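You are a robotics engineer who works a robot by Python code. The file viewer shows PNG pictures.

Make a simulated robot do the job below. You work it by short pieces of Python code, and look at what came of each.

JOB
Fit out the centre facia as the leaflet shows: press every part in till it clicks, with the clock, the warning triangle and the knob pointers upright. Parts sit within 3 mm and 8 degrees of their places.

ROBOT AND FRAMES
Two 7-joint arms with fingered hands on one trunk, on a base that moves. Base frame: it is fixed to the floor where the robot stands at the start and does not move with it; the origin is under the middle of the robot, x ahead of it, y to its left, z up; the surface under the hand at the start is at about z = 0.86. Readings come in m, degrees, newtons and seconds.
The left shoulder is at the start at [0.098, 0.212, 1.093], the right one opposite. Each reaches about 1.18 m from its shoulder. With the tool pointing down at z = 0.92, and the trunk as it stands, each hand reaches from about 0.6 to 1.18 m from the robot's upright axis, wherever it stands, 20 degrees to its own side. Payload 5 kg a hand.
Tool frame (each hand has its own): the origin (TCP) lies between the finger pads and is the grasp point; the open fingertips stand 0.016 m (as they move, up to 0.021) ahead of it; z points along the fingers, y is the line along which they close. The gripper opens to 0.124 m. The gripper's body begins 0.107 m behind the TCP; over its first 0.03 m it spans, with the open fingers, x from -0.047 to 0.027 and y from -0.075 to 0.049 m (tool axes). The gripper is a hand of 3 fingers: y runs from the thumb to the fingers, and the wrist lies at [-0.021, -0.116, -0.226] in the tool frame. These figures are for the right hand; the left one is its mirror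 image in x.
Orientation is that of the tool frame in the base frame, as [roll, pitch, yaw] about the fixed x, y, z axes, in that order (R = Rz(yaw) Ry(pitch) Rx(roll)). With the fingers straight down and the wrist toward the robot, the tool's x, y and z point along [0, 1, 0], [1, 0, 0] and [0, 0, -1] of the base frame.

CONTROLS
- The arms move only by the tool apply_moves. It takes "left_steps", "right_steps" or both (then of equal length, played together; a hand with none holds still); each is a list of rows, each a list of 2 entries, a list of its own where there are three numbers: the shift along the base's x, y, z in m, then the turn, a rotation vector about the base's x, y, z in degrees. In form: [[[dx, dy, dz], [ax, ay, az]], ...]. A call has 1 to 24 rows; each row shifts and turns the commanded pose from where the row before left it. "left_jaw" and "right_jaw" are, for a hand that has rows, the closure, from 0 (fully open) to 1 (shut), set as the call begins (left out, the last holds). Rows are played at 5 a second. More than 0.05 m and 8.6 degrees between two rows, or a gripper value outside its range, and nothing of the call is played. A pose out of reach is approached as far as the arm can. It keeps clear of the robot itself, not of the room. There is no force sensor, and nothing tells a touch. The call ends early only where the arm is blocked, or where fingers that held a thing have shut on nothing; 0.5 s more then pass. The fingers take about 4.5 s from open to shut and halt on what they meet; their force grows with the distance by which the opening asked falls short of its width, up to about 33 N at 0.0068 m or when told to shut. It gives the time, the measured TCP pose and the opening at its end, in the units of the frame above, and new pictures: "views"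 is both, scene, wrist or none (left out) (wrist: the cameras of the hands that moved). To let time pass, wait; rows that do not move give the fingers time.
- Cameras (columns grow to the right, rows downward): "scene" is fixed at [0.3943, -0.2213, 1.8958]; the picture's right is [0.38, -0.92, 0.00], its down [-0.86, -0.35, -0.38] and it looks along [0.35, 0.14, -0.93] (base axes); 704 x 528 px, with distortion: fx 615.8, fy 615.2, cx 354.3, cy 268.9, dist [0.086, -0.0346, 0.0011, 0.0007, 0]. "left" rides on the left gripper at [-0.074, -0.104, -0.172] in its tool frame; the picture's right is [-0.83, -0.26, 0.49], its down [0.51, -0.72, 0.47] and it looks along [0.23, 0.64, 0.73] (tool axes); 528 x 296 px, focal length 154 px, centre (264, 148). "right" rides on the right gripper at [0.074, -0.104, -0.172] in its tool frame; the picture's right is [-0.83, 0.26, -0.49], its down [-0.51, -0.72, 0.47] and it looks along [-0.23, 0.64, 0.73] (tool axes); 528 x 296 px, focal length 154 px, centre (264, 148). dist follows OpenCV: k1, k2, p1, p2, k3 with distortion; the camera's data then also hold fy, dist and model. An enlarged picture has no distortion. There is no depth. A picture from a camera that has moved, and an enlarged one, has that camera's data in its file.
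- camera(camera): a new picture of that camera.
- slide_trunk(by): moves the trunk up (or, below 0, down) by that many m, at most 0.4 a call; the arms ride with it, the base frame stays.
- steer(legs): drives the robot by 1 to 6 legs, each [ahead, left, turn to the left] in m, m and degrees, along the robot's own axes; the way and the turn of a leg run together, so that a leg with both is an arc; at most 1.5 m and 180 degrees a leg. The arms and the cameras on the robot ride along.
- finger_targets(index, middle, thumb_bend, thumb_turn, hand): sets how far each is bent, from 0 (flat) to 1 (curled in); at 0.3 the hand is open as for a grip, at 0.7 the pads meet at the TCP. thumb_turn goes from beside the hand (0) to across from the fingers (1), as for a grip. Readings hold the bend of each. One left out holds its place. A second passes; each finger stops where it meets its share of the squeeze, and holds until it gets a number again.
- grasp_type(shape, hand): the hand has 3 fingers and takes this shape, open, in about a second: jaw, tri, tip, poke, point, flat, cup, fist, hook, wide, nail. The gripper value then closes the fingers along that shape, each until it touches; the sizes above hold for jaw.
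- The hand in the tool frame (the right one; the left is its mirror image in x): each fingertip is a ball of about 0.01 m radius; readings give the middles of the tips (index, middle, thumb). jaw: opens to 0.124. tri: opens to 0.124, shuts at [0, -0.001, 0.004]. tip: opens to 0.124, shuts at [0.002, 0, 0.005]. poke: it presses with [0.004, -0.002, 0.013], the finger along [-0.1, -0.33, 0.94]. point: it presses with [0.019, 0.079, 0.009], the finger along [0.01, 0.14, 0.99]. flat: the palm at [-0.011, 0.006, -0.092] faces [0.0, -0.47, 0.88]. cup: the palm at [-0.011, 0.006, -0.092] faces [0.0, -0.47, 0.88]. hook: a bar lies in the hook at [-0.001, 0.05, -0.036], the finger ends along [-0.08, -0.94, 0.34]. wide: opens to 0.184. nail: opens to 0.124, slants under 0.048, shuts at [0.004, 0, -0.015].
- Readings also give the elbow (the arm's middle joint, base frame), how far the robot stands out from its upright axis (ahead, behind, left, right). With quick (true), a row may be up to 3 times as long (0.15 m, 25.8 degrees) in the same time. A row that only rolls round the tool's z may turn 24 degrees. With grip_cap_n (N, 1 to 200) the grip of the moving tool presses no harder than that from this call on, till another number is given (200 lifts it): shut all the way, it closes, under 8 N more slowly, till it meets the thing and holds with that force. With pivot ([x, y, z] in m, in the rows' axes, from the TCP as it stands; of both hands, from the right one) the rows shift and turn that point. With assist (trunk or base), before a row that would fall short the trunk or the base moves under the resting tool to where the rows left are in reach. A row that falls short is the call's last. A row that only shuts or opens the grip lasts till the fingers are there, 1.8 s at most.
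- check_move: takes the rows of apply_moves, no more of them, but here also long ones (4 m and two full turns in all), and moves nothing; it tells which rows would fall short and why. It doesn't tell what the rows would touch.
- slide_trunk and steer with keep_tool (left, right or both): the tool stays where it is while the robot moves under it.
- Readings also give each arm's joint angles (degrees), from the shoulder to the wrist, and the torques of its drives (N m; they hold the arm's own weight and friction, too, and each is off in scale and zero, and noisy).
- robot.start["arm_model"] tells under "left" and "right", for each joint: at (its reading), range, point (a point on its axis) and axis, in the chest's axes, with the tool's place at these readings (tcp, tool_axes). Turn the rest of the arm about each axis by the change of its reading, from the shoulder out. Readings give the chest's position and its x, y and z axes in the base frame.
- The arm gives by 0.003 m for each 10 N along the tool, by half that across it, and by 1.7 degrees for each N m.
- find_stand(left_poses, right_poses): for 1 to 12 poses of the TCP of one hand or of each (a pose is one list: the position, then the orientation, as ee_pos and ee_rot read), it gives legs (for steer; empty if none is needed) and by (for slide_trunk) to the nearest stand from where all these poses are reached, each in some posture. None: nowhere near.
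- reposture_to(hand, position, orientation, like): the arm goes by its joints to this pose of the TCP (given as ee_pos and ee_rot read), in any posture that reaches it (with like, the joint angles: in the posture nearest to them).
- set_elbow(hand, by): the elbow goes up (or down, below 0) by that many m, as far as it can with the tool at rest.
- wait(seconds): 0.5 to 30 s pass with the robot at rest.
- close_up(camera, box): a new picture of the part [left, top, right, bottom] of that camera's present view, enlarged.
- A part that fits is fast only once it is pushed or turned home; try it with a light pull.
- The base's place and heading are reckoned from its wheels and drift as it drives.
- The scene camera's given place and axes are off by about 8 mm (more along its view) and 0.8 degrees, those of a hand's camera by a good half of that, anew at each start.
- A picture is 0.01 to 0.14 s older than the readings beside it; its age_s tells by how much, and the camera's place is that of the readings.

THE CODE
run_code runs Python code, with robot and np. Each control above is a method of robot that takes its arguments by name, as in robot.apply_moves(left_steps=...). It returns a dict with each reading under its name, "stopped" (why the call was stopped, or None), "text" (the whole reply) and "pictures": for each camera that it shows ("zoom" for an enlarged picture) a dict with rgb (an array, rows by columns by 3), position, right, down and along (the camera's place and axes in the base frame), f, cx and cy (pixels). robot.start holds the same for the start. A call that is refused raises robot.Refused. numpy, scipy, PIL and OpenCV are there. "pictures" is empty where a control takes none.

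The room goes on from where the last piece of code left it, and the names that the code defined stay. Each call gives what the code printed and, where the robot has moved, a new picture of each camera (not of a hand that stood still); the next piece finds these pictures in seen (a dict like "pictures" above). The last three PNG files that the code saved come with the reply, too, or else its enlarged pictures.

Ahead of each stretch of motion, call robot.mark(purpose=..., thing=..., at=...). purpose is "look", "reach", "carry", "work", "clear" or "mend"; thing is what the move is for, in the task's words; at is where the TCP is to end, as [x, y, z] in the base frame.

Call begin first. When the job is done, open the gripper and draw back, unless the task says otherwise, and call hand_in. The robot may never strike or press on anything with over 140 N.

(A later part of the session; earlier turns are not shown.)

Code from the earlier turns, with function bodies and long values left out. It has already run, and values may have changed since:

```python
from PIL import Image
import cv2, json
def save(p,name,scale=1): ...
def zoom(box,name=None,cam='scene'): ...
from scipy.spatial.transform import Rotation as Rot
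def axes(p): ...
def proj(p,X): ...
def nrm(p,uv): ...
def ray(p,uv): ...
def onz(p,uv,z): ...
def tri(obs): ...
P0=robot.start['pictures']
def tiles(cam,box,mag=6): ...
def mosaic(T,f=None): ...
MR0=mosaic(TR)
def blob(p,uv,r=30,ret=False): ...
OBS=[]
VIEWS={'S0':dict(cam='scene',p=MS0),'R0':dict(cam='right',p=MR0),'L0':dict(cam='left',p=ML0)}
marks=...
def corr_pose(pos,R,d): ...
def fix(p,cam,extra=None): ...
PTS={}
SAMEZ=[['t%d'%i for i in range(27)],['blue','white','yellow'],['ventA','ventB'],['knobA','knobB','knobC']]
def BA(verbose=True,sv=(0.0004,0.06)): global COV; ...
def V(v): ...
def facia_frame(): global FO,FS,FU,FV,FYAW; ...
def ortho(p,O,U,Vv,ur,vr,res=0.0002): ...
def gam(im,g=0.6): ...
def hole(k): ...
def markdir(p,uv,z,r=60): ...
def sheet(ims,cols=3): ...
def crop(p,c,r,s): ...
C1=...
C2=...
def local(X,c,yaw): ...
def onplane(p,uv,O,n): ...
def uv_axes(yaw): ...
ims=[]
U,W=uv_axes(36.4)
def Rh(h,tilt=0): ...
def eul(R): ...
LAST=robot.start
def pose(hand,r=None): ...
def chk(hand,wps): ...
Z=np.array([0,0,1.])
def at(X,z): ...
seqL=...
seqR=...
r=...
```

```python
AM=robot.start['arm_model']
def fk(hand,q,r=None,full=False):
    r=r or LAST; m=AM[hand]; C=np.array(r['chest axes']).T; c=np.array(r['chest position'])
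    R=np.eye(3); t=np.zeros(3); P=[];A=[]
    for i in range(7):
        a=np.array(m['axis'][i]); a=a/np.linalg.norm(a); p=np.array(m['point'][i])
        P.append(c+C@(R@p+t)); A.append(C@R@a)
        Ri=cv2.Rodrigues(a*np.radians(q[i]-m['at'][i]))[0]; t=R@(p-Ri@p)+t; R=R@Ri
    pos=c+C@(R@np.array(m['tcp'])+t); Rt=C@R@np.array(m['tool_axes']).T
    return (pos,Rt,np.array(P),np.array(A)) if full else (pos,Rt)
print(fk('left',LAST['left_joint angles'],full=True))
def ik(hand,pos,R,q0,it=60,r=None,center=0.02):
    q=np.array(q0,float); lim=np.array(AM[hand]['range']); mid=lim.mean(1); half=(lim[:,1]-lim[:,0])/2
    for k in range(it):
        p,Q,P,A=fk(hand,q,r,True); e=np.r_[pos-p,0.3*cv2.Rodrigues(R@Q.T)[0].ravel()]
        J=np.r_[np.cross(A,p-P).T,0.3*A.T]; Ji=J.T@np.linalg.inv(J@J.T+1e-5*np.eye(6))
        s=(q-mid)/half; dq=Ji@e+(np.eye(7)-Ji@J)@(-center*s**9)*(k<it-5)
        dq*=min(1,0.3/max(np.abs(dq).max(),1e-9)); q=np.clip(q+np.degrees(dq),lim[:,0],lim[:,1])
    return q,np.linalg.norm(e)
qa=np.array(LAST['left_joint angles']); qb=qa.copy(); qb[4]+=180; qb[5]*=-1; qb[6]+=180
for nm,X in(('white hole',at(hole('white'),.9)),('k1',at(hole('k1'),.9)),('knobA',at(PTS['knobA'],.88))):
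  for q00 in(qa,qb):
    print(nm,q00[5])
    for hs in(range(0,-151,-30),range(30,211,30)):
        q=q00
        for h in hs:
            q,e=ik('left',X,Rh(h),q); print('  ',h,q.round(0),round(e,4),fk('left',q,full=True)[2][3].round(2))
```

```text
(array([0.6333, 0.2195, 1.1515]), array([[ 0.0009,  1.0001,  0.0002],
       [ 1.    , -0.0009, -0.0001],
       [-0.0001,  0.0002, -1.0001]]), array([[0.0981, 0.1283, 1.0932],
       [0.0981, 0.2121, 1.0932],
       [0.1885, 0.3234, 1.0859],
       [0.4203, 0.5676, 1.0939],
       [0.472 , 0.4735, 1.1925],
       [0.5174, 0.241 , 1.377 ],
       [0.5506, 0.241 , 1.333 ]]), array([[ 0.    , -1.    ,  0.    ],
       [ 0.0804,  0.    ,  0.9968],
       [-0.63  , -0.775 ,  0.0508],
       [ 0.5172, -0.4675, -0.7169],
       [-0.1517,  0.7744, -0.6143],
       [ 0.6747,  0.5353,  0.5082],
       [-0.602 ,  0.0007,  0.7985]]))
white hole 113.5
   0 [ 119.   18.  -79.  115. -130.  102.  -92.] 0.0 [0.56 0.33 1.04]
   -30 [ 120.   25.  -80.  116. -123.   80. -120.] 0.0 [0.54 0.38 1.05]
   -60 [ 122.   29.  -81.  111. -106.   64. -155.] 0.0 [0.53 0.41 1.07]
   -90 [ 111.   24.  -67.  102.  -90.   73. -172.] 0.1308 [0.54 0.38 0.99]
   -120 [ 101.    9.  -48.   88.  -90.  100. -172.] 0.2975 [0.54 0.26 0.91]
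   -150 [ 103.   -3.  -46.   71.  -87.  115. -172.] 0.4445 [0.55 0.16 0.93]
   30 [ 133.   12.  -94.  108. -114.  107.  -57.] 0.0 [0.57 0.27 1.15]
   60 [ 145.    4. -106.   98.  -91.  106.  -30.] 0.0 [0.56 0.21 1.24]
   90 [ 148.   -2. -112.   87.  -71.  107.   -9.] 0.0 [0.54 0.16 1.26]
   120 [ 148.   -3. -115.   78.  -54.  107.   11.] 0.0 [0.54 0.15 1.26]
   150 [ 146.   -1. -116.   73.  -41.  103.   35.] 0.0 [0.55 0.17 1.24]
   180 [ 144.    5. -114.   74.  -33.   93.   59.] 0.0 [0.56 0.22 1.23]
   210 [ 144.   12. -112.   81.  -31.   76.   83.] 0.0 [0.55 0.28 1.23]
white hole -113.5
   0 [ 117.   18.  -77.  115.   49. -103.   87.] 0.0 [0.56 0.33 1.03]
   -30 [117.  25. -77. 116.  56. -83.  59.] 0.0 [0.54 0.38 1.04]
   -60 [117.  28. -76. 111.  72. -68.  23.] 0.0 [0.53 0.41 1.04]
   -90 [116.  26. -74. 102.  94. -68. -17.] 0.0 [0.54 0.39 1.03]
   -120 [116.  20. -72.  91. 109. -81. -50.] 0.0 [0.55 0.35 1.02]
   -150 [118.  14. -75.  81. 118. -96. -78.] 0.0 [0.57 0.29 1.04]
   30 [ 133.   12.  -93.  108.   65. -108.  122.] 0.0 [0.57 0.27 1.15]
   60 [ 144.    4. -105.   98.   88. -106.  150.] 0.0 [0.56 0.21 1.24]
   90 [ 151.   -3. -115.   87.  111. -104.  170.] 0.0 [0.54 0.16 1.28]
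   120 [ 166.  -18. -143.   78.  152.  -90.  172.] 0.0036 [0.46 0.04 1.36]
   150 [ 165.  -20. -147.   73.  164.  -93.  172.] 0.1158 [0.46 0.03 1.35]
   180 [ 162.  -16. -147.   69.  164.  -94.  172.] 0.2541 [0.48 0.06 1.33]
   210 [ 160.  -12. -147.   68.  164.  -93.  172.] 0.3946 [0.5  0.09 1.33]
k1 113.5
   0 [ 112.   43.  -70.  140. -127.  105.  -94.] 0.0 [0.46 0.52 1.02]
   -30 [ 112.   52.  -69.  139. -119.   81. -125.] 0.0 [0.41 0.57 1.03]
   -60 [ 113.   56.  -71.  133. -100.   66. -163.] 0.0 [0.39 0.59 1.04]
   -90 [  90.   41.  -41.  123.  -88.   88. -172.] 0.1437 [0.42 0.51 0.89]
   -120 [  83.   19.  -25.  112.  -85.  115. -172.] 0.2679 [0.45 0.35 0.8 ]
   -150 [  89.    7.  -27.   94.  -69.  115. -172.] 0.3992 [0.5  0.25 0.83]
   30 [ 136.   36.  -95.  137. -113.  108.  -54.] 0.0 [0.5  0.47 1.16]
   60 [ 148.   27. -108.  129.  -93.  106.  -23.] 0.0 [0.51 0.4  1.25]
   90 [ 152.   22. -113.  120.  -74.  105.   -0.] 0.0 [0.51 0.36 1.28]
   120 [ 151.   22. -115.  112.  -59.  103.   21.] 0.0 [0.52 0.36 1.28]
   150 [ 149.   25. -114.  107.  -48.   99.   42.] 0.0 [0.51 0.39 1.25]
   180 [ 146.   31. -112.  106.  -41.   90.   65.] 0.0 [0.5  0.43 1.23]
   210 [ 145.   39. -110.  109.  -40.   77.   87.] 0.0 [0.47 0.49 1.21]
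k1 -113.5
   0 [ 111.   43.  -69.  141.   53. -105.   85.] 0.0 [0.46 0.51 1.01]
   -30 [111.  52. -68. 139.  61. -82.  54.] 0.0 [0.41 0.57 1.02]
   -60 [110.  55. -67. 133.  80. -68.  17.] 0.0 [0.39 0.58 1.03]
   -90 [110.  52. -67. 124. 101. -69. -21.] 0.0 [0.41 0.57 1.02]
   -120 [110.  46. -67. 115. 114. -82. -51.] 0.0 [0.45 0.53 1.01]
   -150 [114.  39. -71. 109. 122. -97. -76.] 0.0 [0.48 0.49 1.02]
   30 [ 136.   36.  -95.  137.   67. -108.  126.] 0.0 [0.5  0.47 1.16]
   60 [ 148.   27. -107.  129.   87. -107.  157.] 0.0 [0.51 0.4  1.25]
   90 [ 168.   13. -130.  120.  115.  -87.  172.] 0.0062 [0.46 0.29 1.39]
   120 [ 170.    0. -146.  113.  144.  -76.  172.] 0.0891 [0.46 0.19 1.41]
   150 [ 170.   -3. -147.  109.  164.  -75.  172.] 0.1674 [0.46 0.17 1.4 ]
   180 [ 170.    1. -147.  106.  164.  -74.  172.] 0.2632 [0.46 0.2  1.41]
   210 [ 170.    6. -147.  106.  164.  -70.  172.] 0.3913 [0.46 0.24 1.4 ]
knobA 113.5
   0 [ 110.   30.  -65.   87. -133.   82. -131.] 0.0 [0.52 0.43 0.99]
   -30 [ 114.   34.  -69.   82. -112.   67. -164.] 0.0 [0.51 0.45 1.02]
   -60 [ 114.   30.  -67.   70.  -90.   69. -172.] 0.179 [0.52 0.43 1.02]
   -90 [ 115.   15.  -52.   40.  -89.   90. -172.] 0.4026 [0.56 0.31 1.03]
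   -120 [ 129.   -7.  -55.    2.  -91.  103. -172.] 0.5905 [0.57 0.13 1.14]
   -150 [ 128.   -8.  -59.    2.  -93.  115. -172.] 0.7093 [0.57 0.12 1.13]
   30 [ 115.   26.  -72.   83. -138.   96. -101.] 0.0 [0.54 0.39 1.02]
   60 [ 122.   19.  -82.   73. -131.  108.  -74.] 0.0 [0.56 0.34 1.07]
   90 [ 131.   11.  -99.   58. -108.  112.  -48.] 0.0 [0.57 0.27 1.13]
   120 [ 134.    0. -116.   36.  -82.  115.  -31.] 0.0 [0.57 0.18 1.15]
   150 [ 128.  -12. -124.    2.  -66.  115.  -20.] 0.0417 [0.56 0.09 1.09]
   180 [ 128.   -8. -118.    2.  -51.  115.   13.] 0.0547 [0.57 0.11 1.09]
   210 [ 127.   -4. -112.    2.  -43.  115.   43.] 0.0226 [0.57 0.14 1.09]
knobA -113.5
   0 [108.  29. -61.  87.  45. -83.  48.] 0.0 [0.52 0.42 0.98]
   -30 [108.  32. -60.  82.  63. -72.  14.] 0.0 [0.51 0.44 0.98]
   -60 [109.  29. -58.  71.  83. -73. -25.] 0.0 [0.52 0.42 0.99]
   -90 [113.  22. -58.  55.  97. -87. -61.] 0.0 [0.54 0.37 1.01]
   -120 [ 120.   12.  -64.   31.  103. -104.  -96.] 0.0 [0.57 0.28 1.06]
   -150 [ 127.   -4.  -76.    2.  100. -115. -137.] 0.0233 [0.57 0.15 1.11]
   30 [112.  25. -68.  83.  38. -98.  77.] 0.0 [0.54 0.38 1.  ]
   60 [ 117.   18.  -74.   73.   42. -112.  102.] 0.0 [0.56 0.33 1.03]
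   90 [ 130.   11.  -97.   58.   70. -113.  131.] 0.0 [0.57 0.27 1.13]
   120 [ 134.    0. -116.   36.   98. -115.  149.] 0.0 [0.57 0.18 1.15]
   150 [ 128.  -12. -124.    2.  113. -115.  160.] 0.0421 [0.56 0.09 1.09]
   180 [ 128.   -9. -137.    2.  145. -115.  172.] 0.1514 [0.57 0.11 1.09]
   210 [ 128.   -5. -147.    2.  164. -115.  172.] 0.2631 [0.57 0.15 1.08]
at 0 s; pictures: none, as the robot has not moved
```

```python
def cur(cam): return robot.camera(camera=cam)['pictures'][cam]
def zat(cam,X,p=None,mag=6):
    p=p or cur(cam); q=fix(p,cam); u,v=proj(q,X)[0]; W,H=(704,528) if cam=='scene' else (528,296); w,h=int(W/mag),int(round(H/mag))
    x0=int(np.clip(u-w/2,0,W-w)); y0=int(np.clip(v-h/2,0,H-h))
    return robot.close_up(camera=cam,box=[x0,y0,x0+w,y0+h])['pictures']['zoom']
def tips(hand,r=None):
    r=r or LAST; p,R=pose(hand,r); return p+np.array(r[hand+'_fingertips'])@R.T
def ballring(p,X,r=0.01,n=48):
    d=X-p['position']; L=np.linalg.norm(d); d/=L; a=np.cross(d,[0,0,1.]); a/=np.linalg.norm(a); b=np.cross(d,a); t=np.linspace(0,2*np.pi,n)
    return X+r*(np.outer(np.cos(t),a)+np.outer(np.sin(t),b))
def up(p,s):
    q=dict(p); q.update(rgb=cv2.resize(p['rgb'],None,fx=s,fy=s,interpolation=cv2.INTER_CUBIC),f=p['f']*s,cx=(p['cx']+.5)*s-.5,cy=(p['cy']+.5)*s-.5); return q
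def draw(im,p,X,col=(255,0,0),closed=True):
    cv2.polylines(im,[np.round(proj(p,X)*16).astype(np.int32)],closed,col,1,cv2.LINE_AA,4)
FT0={}
for hand,fn in(('left','a'),('right','b')):
    T=tips(hand); ims=[]
    for j,X in enumerate(((T[0]+T[1])/2+Z*.005,T[2]+Z*.005)):
        z=zat(hand,X,P0[hand]); FT0[hand,j]=z; q=up(fix(z,hand),2); im=gam(q['rgb']).copy()
        for t_ in T: draw(im,q,ballring(q,t_))
        ims.append(im)
    Image.fromarray(sheet(ims,1)).save(fn+'.png')
T=tips('left'); ims=[]
for j,X in enumerate(((T[0]+T[1])/2+Z*.02,T[2]+Z*.02)):
    z=zat('scene',X,P0['scene']); FT0['scene',j]=z; q=fix(z,'scene'); im=gam(q['rgb']).copy()
    for t_ in T: draw(im,q,ballring(q,t_))
    ims.append(im)
Image.fromarray(sheet(ims,2)).save('c.png')
```

```text
at 0 s; pictures: a.png, b.png, c.png
```

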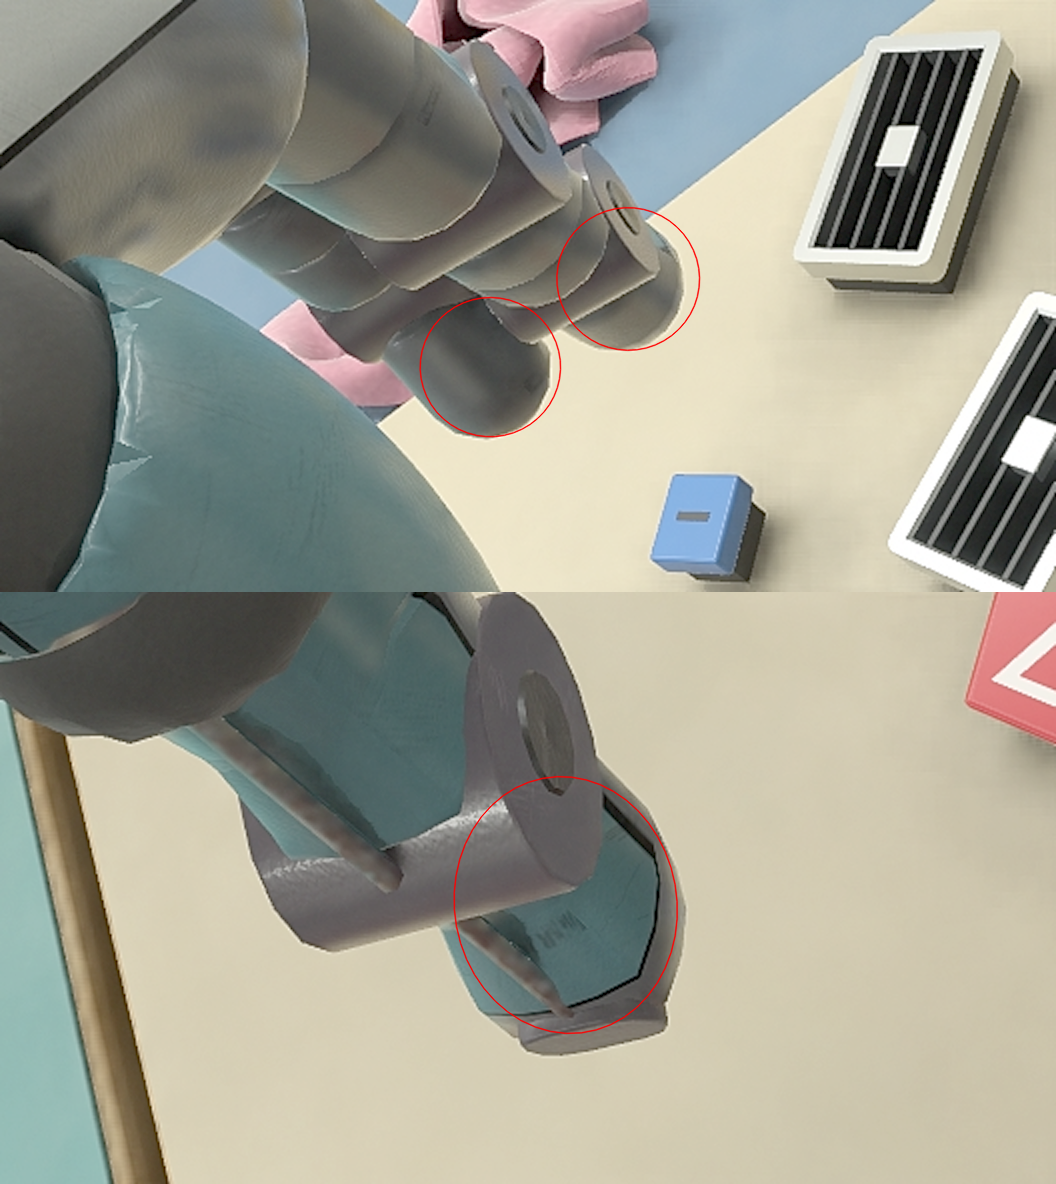

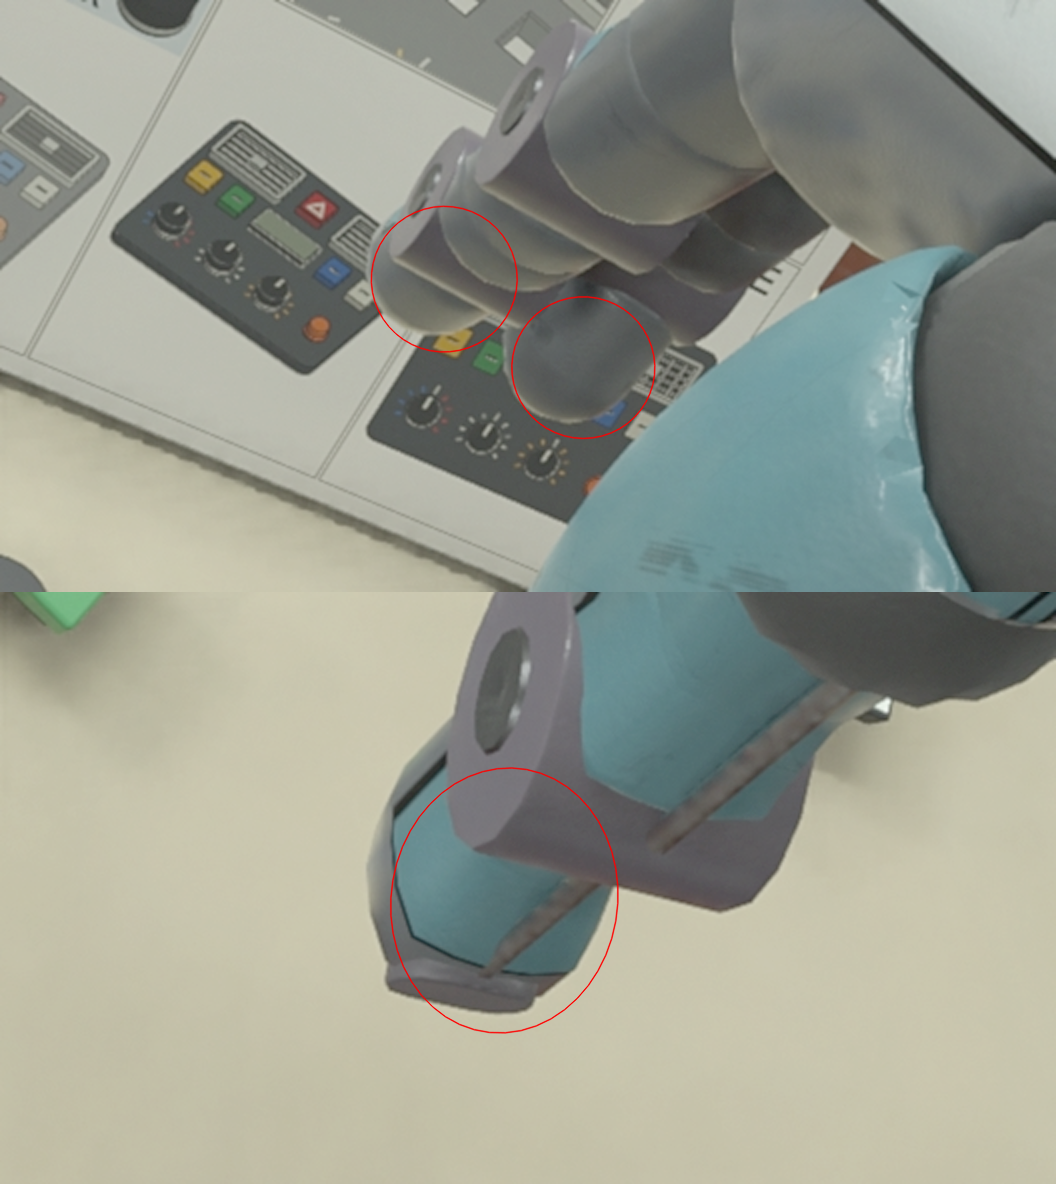

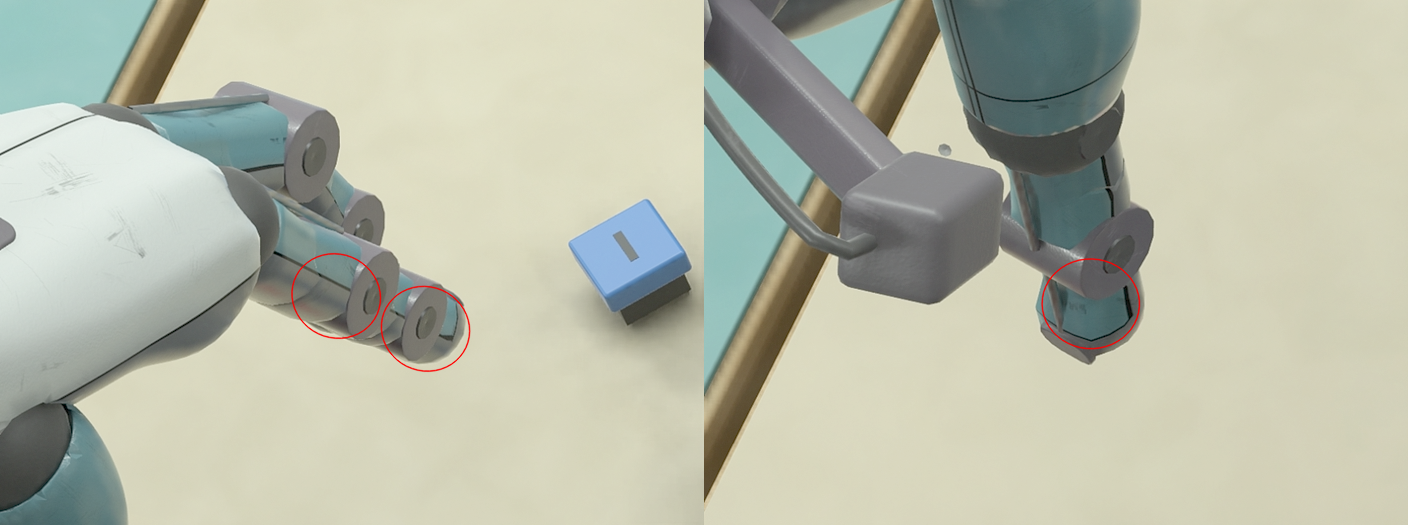

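```python
from scipy.spatial.transform import Slerp
CMD={h:pose(h) for h in('left','right')}
LOG=[]
def head(R): return np.degrees(np.arctan2(R[1,1],R[0,1]))
def dense(hand,wps,rad=0.03):
    p0,R0=CMD[hand]; P=[p0]+[np.array(w[0],float) for w in wps]; Rs=[R0]+[w[1] for w in wps]
    L=np.array([max(np.linalg.norm(P[i+1]-P[i]),np.degrees(Rot.from_matrix(Rs[i+1]@Rs[i].T).magnitude())*0.05/8.6,1e-6) for i in range(len(wps))])
    S=np.r_[0,np.cumsum(L)]; s=np.linspace(0,S[-1],600)
    f=lambda t: np.array([np.interp(t,S,np.array(P)[:,k]) for k in range(3)]).T
    X=f(s)
    for i in range(1,len(P)-1):
        r=min(rad,L[i-1]/2,L[i]/2); m=(s>S[i]-r)&(s<S[i]+r); t=((s[m]-S[i]+r)/(2*r))[:,None]
        X[m]=(1-t)**2*f(S[i]-r)+2*t*(1-t)*P[i]+t**2*f(S[i]+r)
    return s,X,Slerp(S,Rot.from_matrix(Rs))
def prof(n):
    w=np.ones(n)
    if n>=3: w[0]=.6; w[-1]=.5
    if n>=6: w[0]=.45; w[1]=.85; w[-1]=.35; w[-2]=.75
    return np.cumsum(w)/w.sum()
def plan(paths,step=0.035,rad=0.03,nmin=1):
    D={h:dense(h,w,rad) for h,w in paths.items()}; L=max(d[0][-1] for d in D.values()); n=nmin
    while np.diff(np.r_[0,prof(n)]).max()*L>step and n<24: n+=1
    assert np.diff(np.r_[0,prof(n)]).max()*L<0.0498,'too long'
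    out={}
    for h,(s,X,sl) in D.items():
        p,R=CMD[h]; rows=[]
        for t in prof(n):
            ss=min(t*s[-1],s[-1]); q=np.array([np.interp(ss,s,X[:,k]) for k in range(3)]); Q=sl(ss).as_matrix()
            rows.append([(q-p).tolist(),np.degrees(Rot.from_matrix(Q@R.T).as_rotvec()).tolist()]); p,R=q,Q
        out[h+'_steps']=rows
    return out
def show(h,r=None):
    r=r or LAST; p,R=pose(h,r); c,C=CMD[h]
    print(h,'t',r['time_s'],'pos',p,'head %.1f'%head(R),'err mm',((p-c)*1e3).round(1),'deg',np.degrees(Rot.from_matrix(R@C.T).as_rotvec()).round(2),'open',r[h+'_opening'],'stopped',r['stopped'])
    print('   tips',(np.array(r[h+'_fingertips'])*1e3).round(1).tolist(),'bend',r[h+'_bend']); print('   q',r[h+'_joint angles'],'tau',r[h+'_joint torques'])
def go(step=0.035,rad=0.03,nmin=1,check=True,dry=False,**kw):
    global LAST
    paths={h:kw.pop(h) for h in('left','right') if h in kw}
    rows=plan(paths,step,rad,nmin)
    if check or dry:
        t=robot.check_move(**rows)['text']
        if dry or 'fall short' in t: print('CHECK:',t); assert dry,'not moved'; return rows
    r=robot.apply_moves(**rows,**kw); LAST=r
    for h,w in paths.items(): CMD[h]=(np.array(w[-1][0],float),w[-1][1])
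    LOG.append((dict(CMD),{k:v for k,v in r.items() if k!='pictures'}))
    for h in paths: show(h)
    if r['stopped']: print(r['text'])
    return r
cc=onz(C2[2],[(131,941-750),(640,1116-750),(594,1311-750)],0.884); print(cc,np.linalg.norm(cc[1]-cc[0]),np.linalg.norm(cc[2]-cc[1]))
CLK=(cc[0]+cc[2])/2; d=cc[0]-cc[1]; CLKY=np.degrees(np.arctan2(d[1],d[0]))-90; print(CLK,CLKY)
robot.mark(purpose='reach',thing='air vent (left hand), clock (right hand)',at=at(PTS['ventA'],.935).tolist())
r=go(left=[(at(PTS['ventA'],.935),Rh(36.4))],right=[(at(CLK,.95),Rh(CLKY))],left_jaw=0.42,right_jaw=0.6,step=0.03)
print(r['text'])
```

```text
[[ 0.6896 -0.3848  0.884 ]
 [ 0.6918 -0.4575  0.884 ]
 [ 0.6633 -0.4584  0.884 ]] 0.07276949886452928 0.02849451873504554
[ 0.6764 -0.4216  0.884 ] 1.7328941028112723
left t 3.0 pos [0.8249 0.2111 0.9375] head 36.4 err mm [-0.1  1.8  2.5] deg [ 0.2 -0.1 -0. ] open 0.0703 stopped None
   tips [[-8.1, 45.6, 5.3], [15.1, 45.3, 4.5], [0.0, -46.7, 2.5]] bend [0.47, 0.47, 0.48, 1.0]
   q [120.0, 42.9, -73.9, 103.4, -129.6, 103.9, -93.0] tau [34.52, 1.07, 11.25, 1.02, -0.71, -0.17, 0.21]
right t 3.0 pos [ 0.6785 -0.4235  0.9484] head 1.7 err mm [ 2.1 -1.9 -1.6] deg [ 0.21 -0.29 -0.03] open 0.0486 stopped None
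   tips [[7.8, 33.9, 5.4], [-14.6, 33.9, 5.7], [-0.7, -35.3, 4.5]] bend [0.54, 0.54, 0.55, 1.0]
   q [94.6, 80.4, -45.2, 119.5, -109.0, 74.0, -143.8] tau [17.93, 21.98, 17.72, -1.14, -0.89, -0.85, 0.42]
time_s: 3.0
left_ee_pos: [0.8249, 0.2111, 0.9375]
left_ee_rot: [179.8, -0.1, 126.4]
left_opening: 0.0703
left_shape: jaw
left_bend: [0.47, 0.47, 0.48, 1.0]
left_fingertips: [[-0.0081, 0.0456, 0.0053], [0.0151, 0.0453, 0.0045], [0.0, -0.0467, 0.0025]]
left_joint angles: [120.0, 42.9, -73.9, 103.4, -129.6, 103.9, -93.0]
left_joint torques: [34.52, 1.07, 11.25, 1.02, -0.71, -0.17, 0.21]
left_elbow: [0.4669, 0.5127, 1.0666]
right_ee_pos: [0.6785, -0.4235, 0.9484]
right_ee_rot: [179.7, -0.2, 91.7]
right_opening: 0.0486
right_shape: jaw
right_bend: [0.54, 0.54, 0.55, 1.0]
right_fingertips: [[0.0078, 0.0339, 0.0054], [-0.0146, 0.0339, 0.0057], [-0.0007, -0.0353, 0.0045]]
right_joint angles: [94.6, 80.4, -45.2, 119.5, -109.0, 74.0, -143.8]
right_joint torques: [17.93, 21.98, 17.72, -1.14, -0.89, -0.85, 0.42]
right_elbow: [0.2009, -0.6802, 1.0609]
left joints allow a turn about the tool's z of: [70.0, -280.0]
right joints allow a turn about the tool's z of: [320.0, -20.0]
trunk travel left (down, up): [-0.282, 0.281]
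robot x, y, heading: [-0.0026, 0.0009, -0.2]
stands out: [0.896, 0.296, 0.6, 0.765]
chest position: [0.0819, 0.0003, 1.1048]
chest axes: [[0.8109, 0.0001, -0.5852], [0.0, 1.0, 0.0001], [0.5852, 0.0, 0.8109]]
at 3 s; pictures: scene, right, left
```

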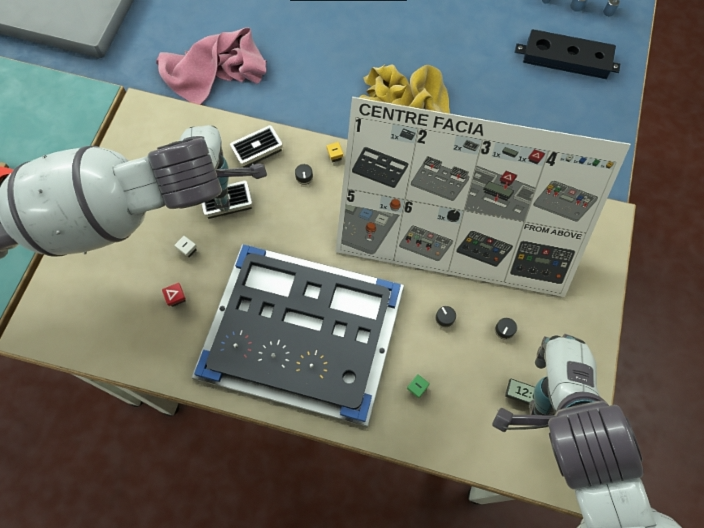

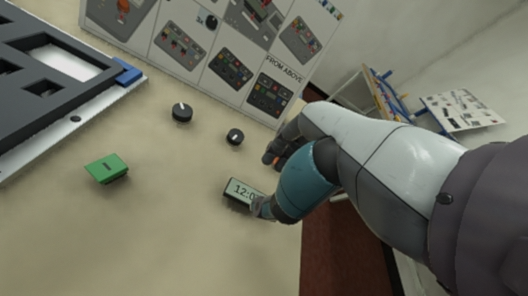

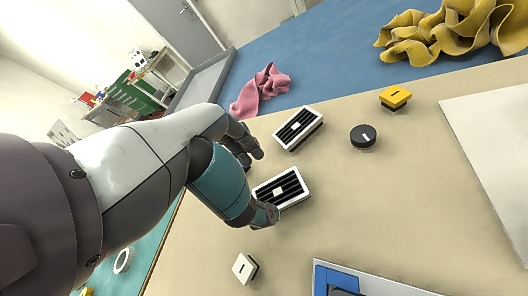

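```python
r=robot.camera(camera='left'); print(r['text'],r.keys())
for h in('left','right'):
    p=cur(h); print(h,p['position'],seen[h]['position'])
    c,C=pose(h); print(C.T@(p['position']-c),C.T@axes(p))
    c,C=CMD[h]; print(C.T@(p['position']-c),C.T@axes(p))
ML1=mosaic(tiles('left',[215,75,470,296])); MR1=mosaic(tiles('right',[0,20,300,225]))
MS1=mosaic(tiles('scene',[330,295,560,420]))
save(ML1,'a.png'); save(MR1,'b.png'); save(MS1,'c.png')
```

```text
taken dict_keys(['stopped', 'text', 'taken', 'pictures'])
left [0.7852 0.0876 1.1076] [0.7852 0.0876 1.1076]
[-0.0755 -0.1046 -0.1706] [[-0.8304  0.5074  0.2301]
 [-0.2635 -0.7216  0.6402]
 [ 0.4909  0.471   0.7329]]
[-0.0743 -0.1043 -0.1726] [[-0.8296  0.5082  0.2314]
 [-0.2618 -0.72    0.6428]
 [ 0.4932  0.4727  0.7303]]
right [ 0.5693 -0.3524  1.1201] [ 0.5693 -0.3524  1.1201]
[ 0.0749 -0.1061 -0.172 ] [[-0.8296 -0.5068 -0.2346]
 [ 0.2598 -0.722   0.6413]
 [-0.4943  0.471   0.7306]]
[ 0.0724 -0.105  -0.1701] [[-0.8314 -0.5047 -0.2324]
 [ 0.2567 -0.7198  0.6449]
 [-0.4928  0.4766  0.728 ]]
at 3 s; pictures: a.png, b.png, c.png
```

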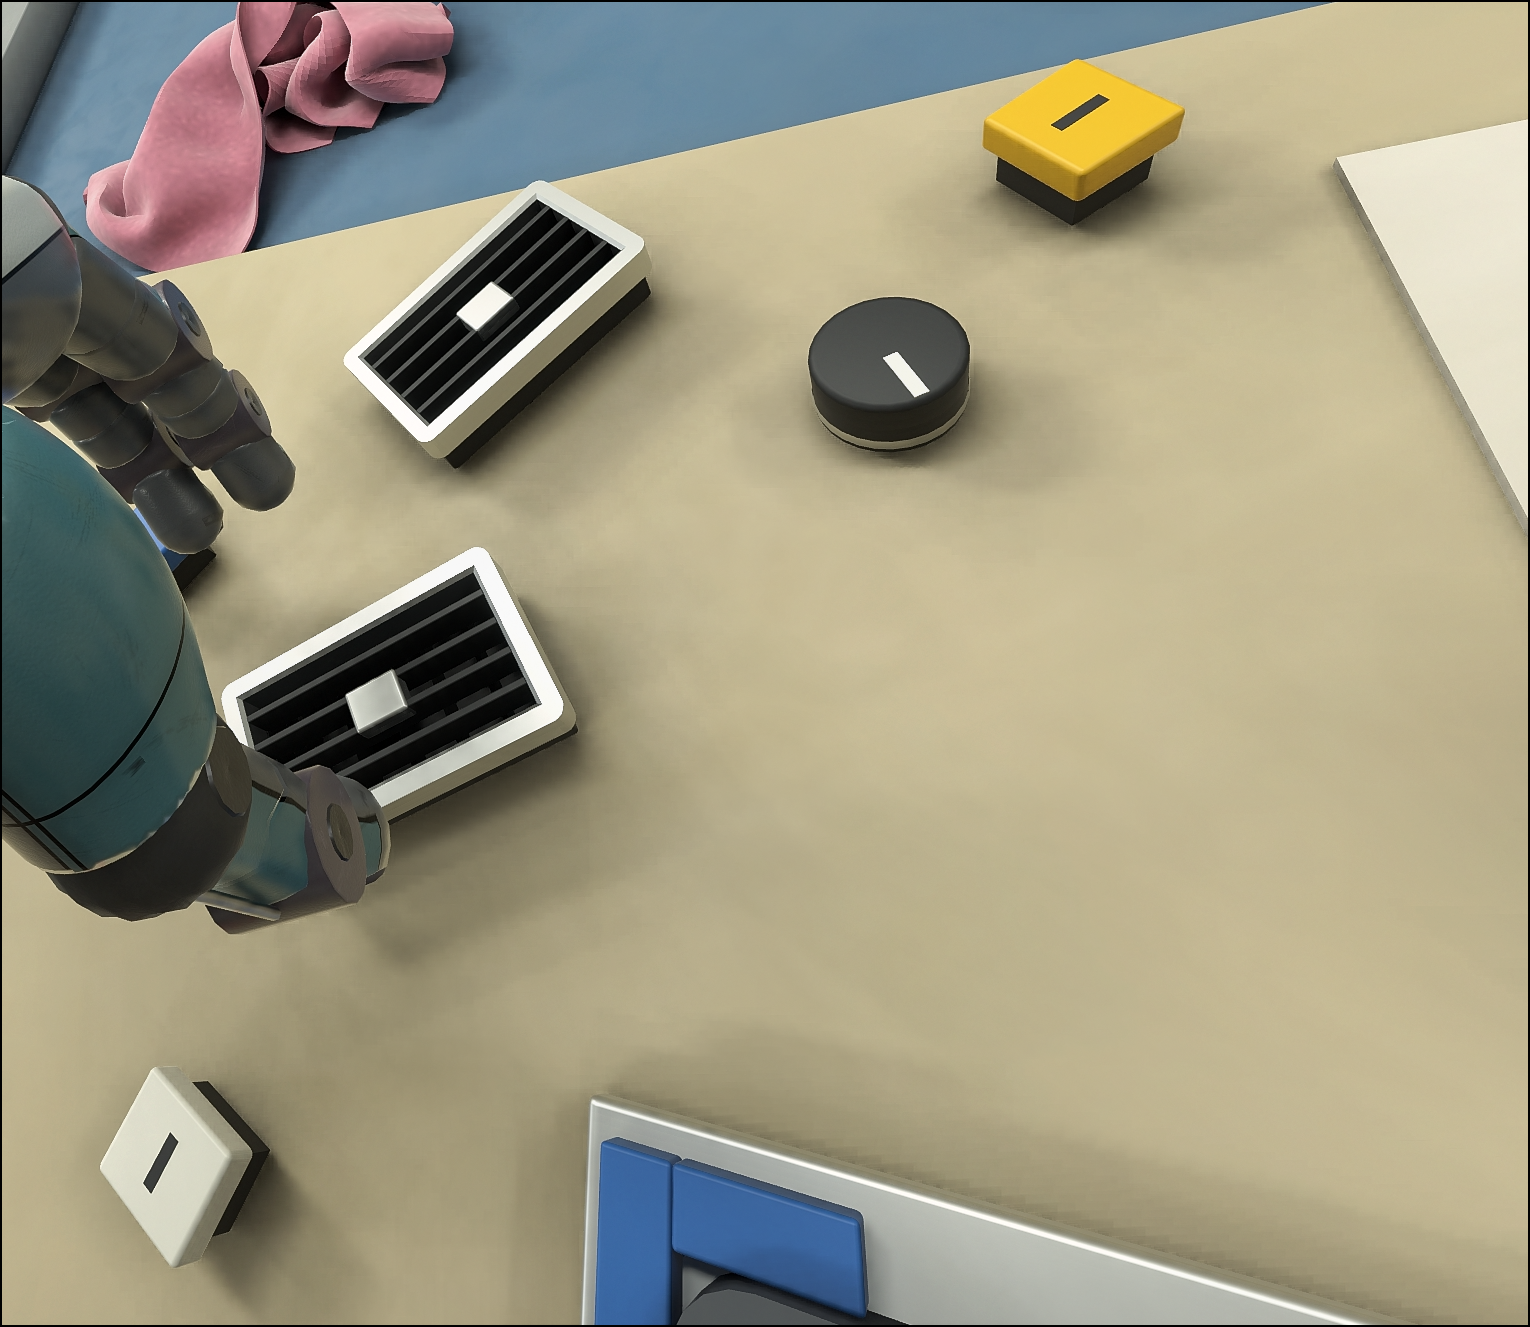

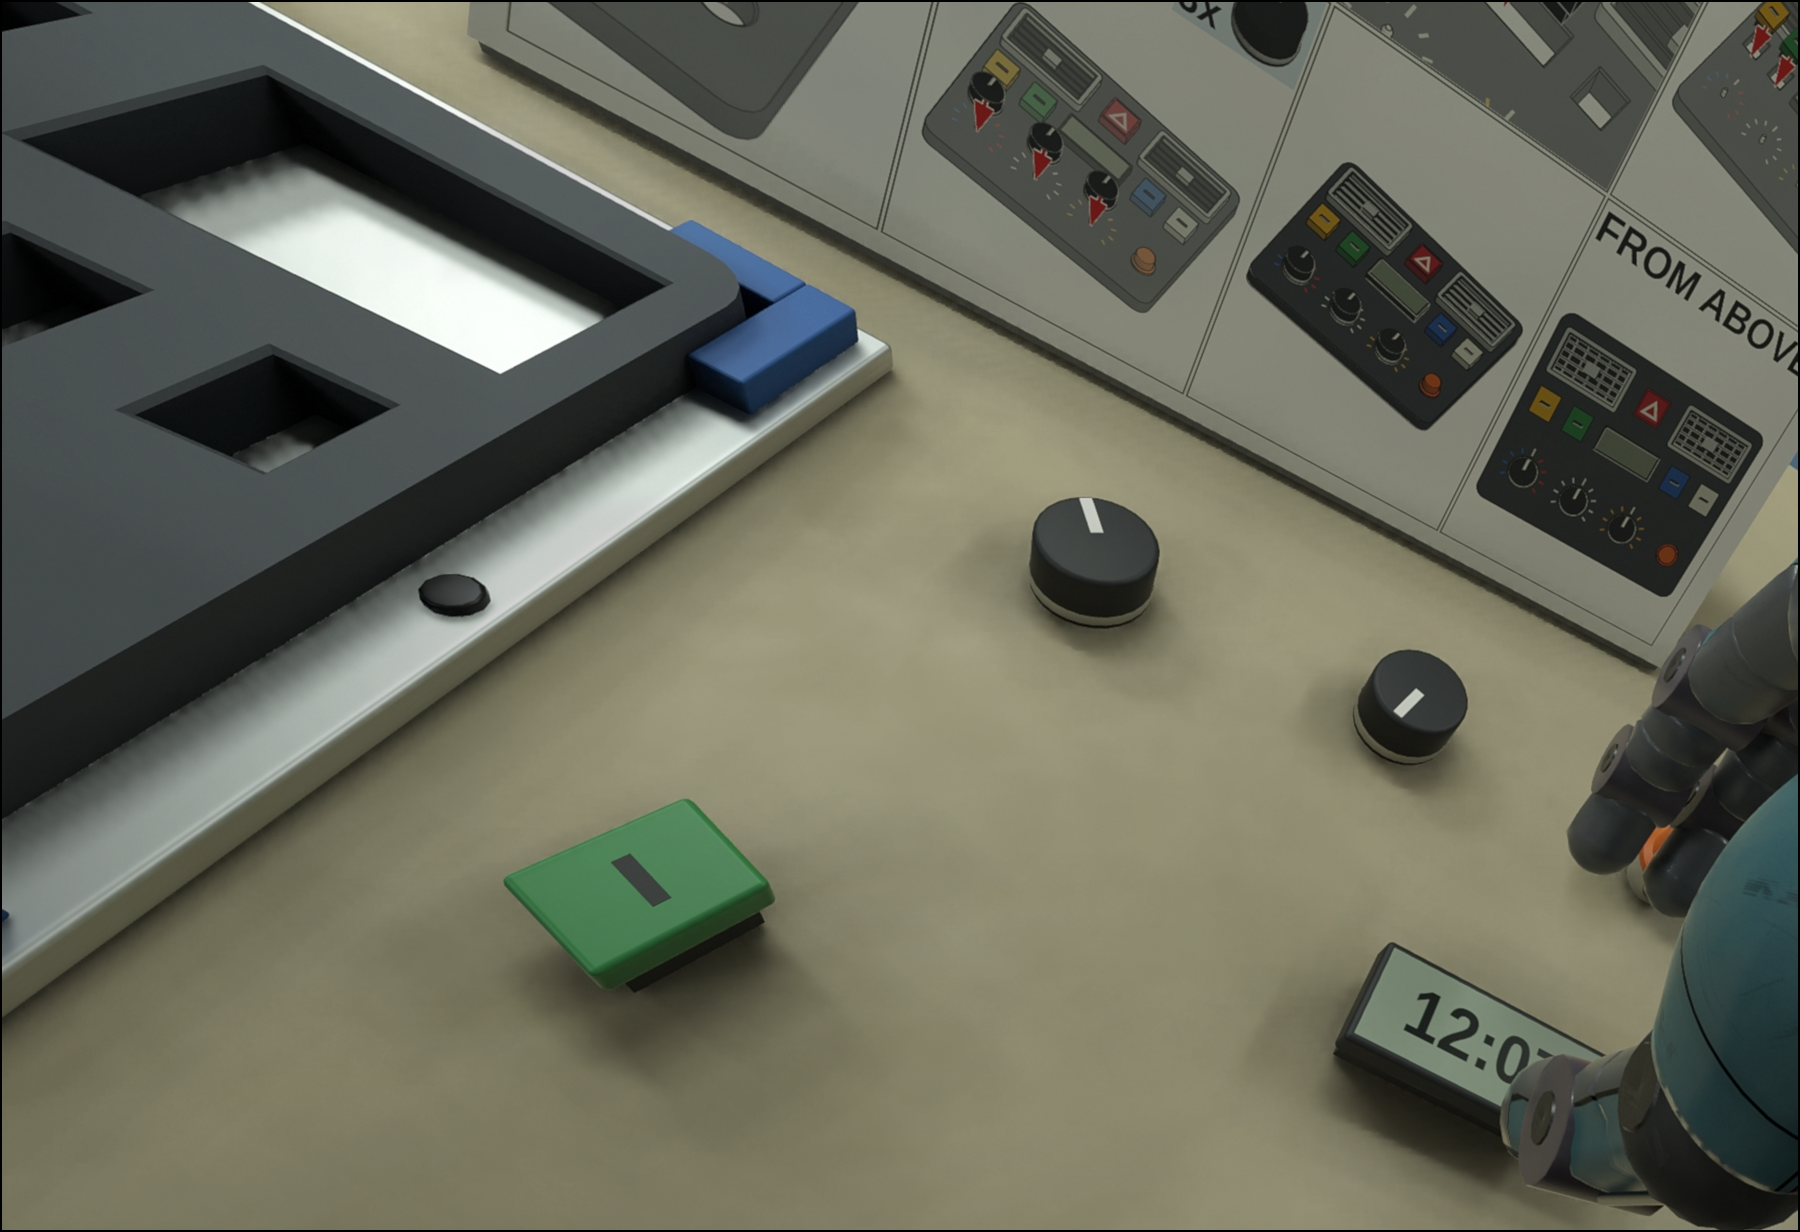

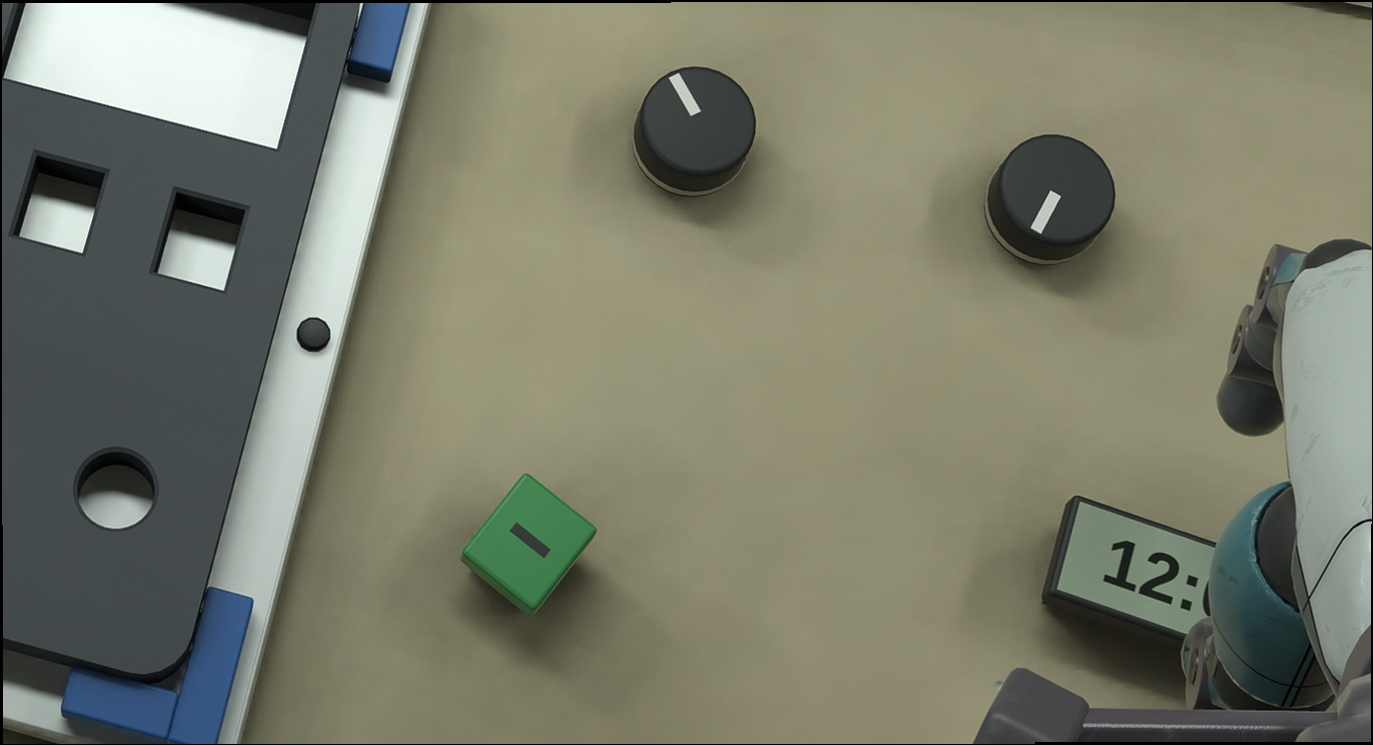

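```python
def addview(name,cam,p,obs,r=60):
    VIEWS[name]=dict(cam=cam,p=p)
    for k,uv in obs.items():
        c=blob(p,uv,r); OBS.append((name,k,c))
        print(name,k,(c-uv).round(1),(c-proj(fix(p,cam),PTS[k])[0]).round(1) if k in PTS else '')
addview('L1','left',ML1,{'yellow':(1080,112),'knobA':(905,374),'ventB':(484,307),'white':(160,1162)})
addview('R1','right',MR1,{'green':(641,880),'knobB':(1091,515),'knobC':(1409,702)})
addview('S1','scene',MS1,{'green':(530,540),'knobB':(684,94),'knobC':(1046,212)})
OBS.append(('R0','green',blob(MR0,(1293,1086))))
SAMEZ[1].append('green')
BA(); facia_frame()
for k in list(marks)+['green']: print(k,PTS[k])
for a,b in(((1076,502),(1395,951)),((1050,589),(1349,1036))): print(tri([(V('S1'),a),(V('R1'),b)]))
```

```text
L1 yellow [-0.4 -0. ] [13.2  7.6]
L1 knobA [0.6 0. ] [11.8  9.9]
L1 ventB [-0.2 -1.3] [7. 7.]
L1 white [0.2 0.5] [ 5.  14.4]
R1 green [-0.2 -0.3] 
R1 knobB [  1.2 -31.5] [ -1.4 -29.1]
R1 knobC [-0.7  0.6] [-2.7  2.4]
S1 green [-0.2 -0.2] 
S1 knobB [0.4 0. ] [0.1 0.2]
S1 knobC [-0.7 -0.5] [0.2 0.2]
scene [ -0.19  -0.38 -15.24] [-0.23  0.45  1.05] sd [2.35 2.41 3.32] [0.1  0.1  0.14]
left [ 3.89 -0.93 -1.52] [0.13 0.09 0.46] sd [1.77 1.56 2.43] [0.11 0.1  0.12]
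right [ 0.07 -1.82  3.17] [-0.29 -0.55 -0.2 ] sd [1.95 1.92 2.75] [0.11 0.11 0.12]
S0 35 rms px 0.08 max 0.26 [-0.  0.  0.] [-0. -0.  0.]
R0 36 rms px 0.11 max 0.45 [ 0.   -0.04 -0.09] [ 0.03  -0.043  0.072]
L0 36 rms px 0.11 max 0.41 [0.2  0.15 0.09] [-0.007  0.03   0.026]
L1 4 rms px 0.18 max 0.36 [-0.14 -0.16 -0.1 ] [ 0.011 -0.028 -0.014]
R1 3 rms px 11.33 max 27.70 [0.   0.01 0.11] [-0.038  0.027 -0.08 ]
S1 3 rms px 0.44 max 0.84 [ 0. -0. -0.] [ 0.  0. -0.]
t13 [ 0.6031 -0.0013  0.886 ] [0.0015 0.0014 0.0028]
facia [ 0.5781 -0.0039  0.886 ] yaw 5.96 pitch 66.99 rad 23.75
blue [0.8651 0.3104 0.883 ]
white [0.7103 0.2319 0.883 ]
yellow [0.9982 0.0538 0.883 ]
ventA [0.8253 0.2057 0.8826]
ventB [0.9534 0.2012 0.8826]
knobA [0.9256 0.0883 0.88  ]
knobC [ 0.7658 -0.3564  0.88  ]
knobB [ 0.7623 -0.2478  0.8801]
haz [0.6169 0.2097 0.8838]
green [ 0.6208 -0.2483  0.883 ]
(array([ 0.687 , -0.3885,  0.8808]), [np.float64(0.0006545660299696495), np.float64(0.0006545660299697158)])
(array([ 0.6622, -0.389 ,  0.8754]), [np.float64(0.00034665727563072647), np.float64(0.0003466572756307059)])
at 3 s; pictures: none, as the robot has not moved
```

```python
OBS=[o for o in OBS if not(o[0]=='R1' and o[1]=='knobB')]; OBS.append(('R1','knobB',np.array([1090.8,515.0])))
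BA(); facia_frame()
for k in list(marks)+['green']: print(k,PTS[k])
for a,b in(((1077,501),(1395,950)),((1052,588),(1349,1036))): print(tri([(V('S1'),a),(V('R1'),b)]))
ims=[]
for hand in('left','right'):
    T=tips(hand,robot.start)
    for j in(0,1):
        q=up(fix(FT0[hand,j],hand),1.5); im=gam(q['rgb']).copy()
        for t_,rr in zip(T,(.009,.009,.0102)): draw(im,q,ballring(q,t_,rr))
        ims.append(im)
Image.fromarray(sheet(ims,2)).save('a.png')
Ca=crop(V('S1'),(1130,570),100,4); Cb=crop(V('R1'),(1460,1040),133.3,3)
Image.fromarray(gam(sheet([Ca['rgb'],Cb['rgb']],2))).save('b.png')
```

```text
scene [  1.58   0.42 -15.7 ] [-0.16  0.39  1.  ] sd [2.32 2.39 3.34] [0.1  0.1  0.13]
left [ 4.37 -1.53 -1.3 ] [0.11 0.01 0.42] sd [1.78 1.56 2.45] [0.11 0.1  0.12]
right [ 1.24 -1.15  4.07] [-0.14 -0.62 -0.12] sd [1.96 1.91 2.77] [0.1  0.11 0.12]
S0 35 rms px 0.07 max 0.18 [ 0.  0. -0.] [-0.  0.  0.]
R0 36 rms px 0.05 max 0.18 [-0.22 -0.05  0.15] [-0.014 -0.038  0.003]
L0 36 rms px 0.05 max 0.11 [0.2  0.17 0.01] [-0.019  0.026  0.046]
L1 4 rms px 0.12 max 0.27 [-0.13 -0.2  -0.02] [ 0.022 -0.025 -0.033]
R1 3 rms px 0.10 max 0.19 [ 0.25  0.03 -0.13] [ 0.009  0.022 -0.006]
S1 3 rms px 0.08 max 0.14 [-0. -0.  0.] [ 0. -0. -0.]
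t13 [ 0.604  -0.0017  0.8851] [0.0015 0.0014 0.0029]
facia [ 0.5789 -0.0043  0.8851] yaw 6.02 pitch 67.10 rad 23.78
blue [0.8659 0.3108 0.8827]
white [0.7109 0.2318 0.8827]
yellow [0.9993 0.054  0.8827]
ventA [0.8261 0.2058 0.8822]
ventB [0.9545 0.2016 0.8822]
knobA [0.9271 0.0886 0.8789]
knobC [ 0.7674 -0.3571  0.8789]
knobB [ 0.7635 -0.2483  0.8789]
haz [0.6175 0.2097 0.8829]
green [ 0.6218 -0.2488  0.8827]
(array([ 0.6887, -0.3894,  0.88  ]), [np.float64(0.0005715503201280424), np.float64(0.0005715503201279167)])
(array([ 0.6649, -0.3906,  0.8708]), [np.float64(0.00015484811392822977), np.float64(0.00015484811392829585)])
at 3 s; pictures: a.png, b.png
```

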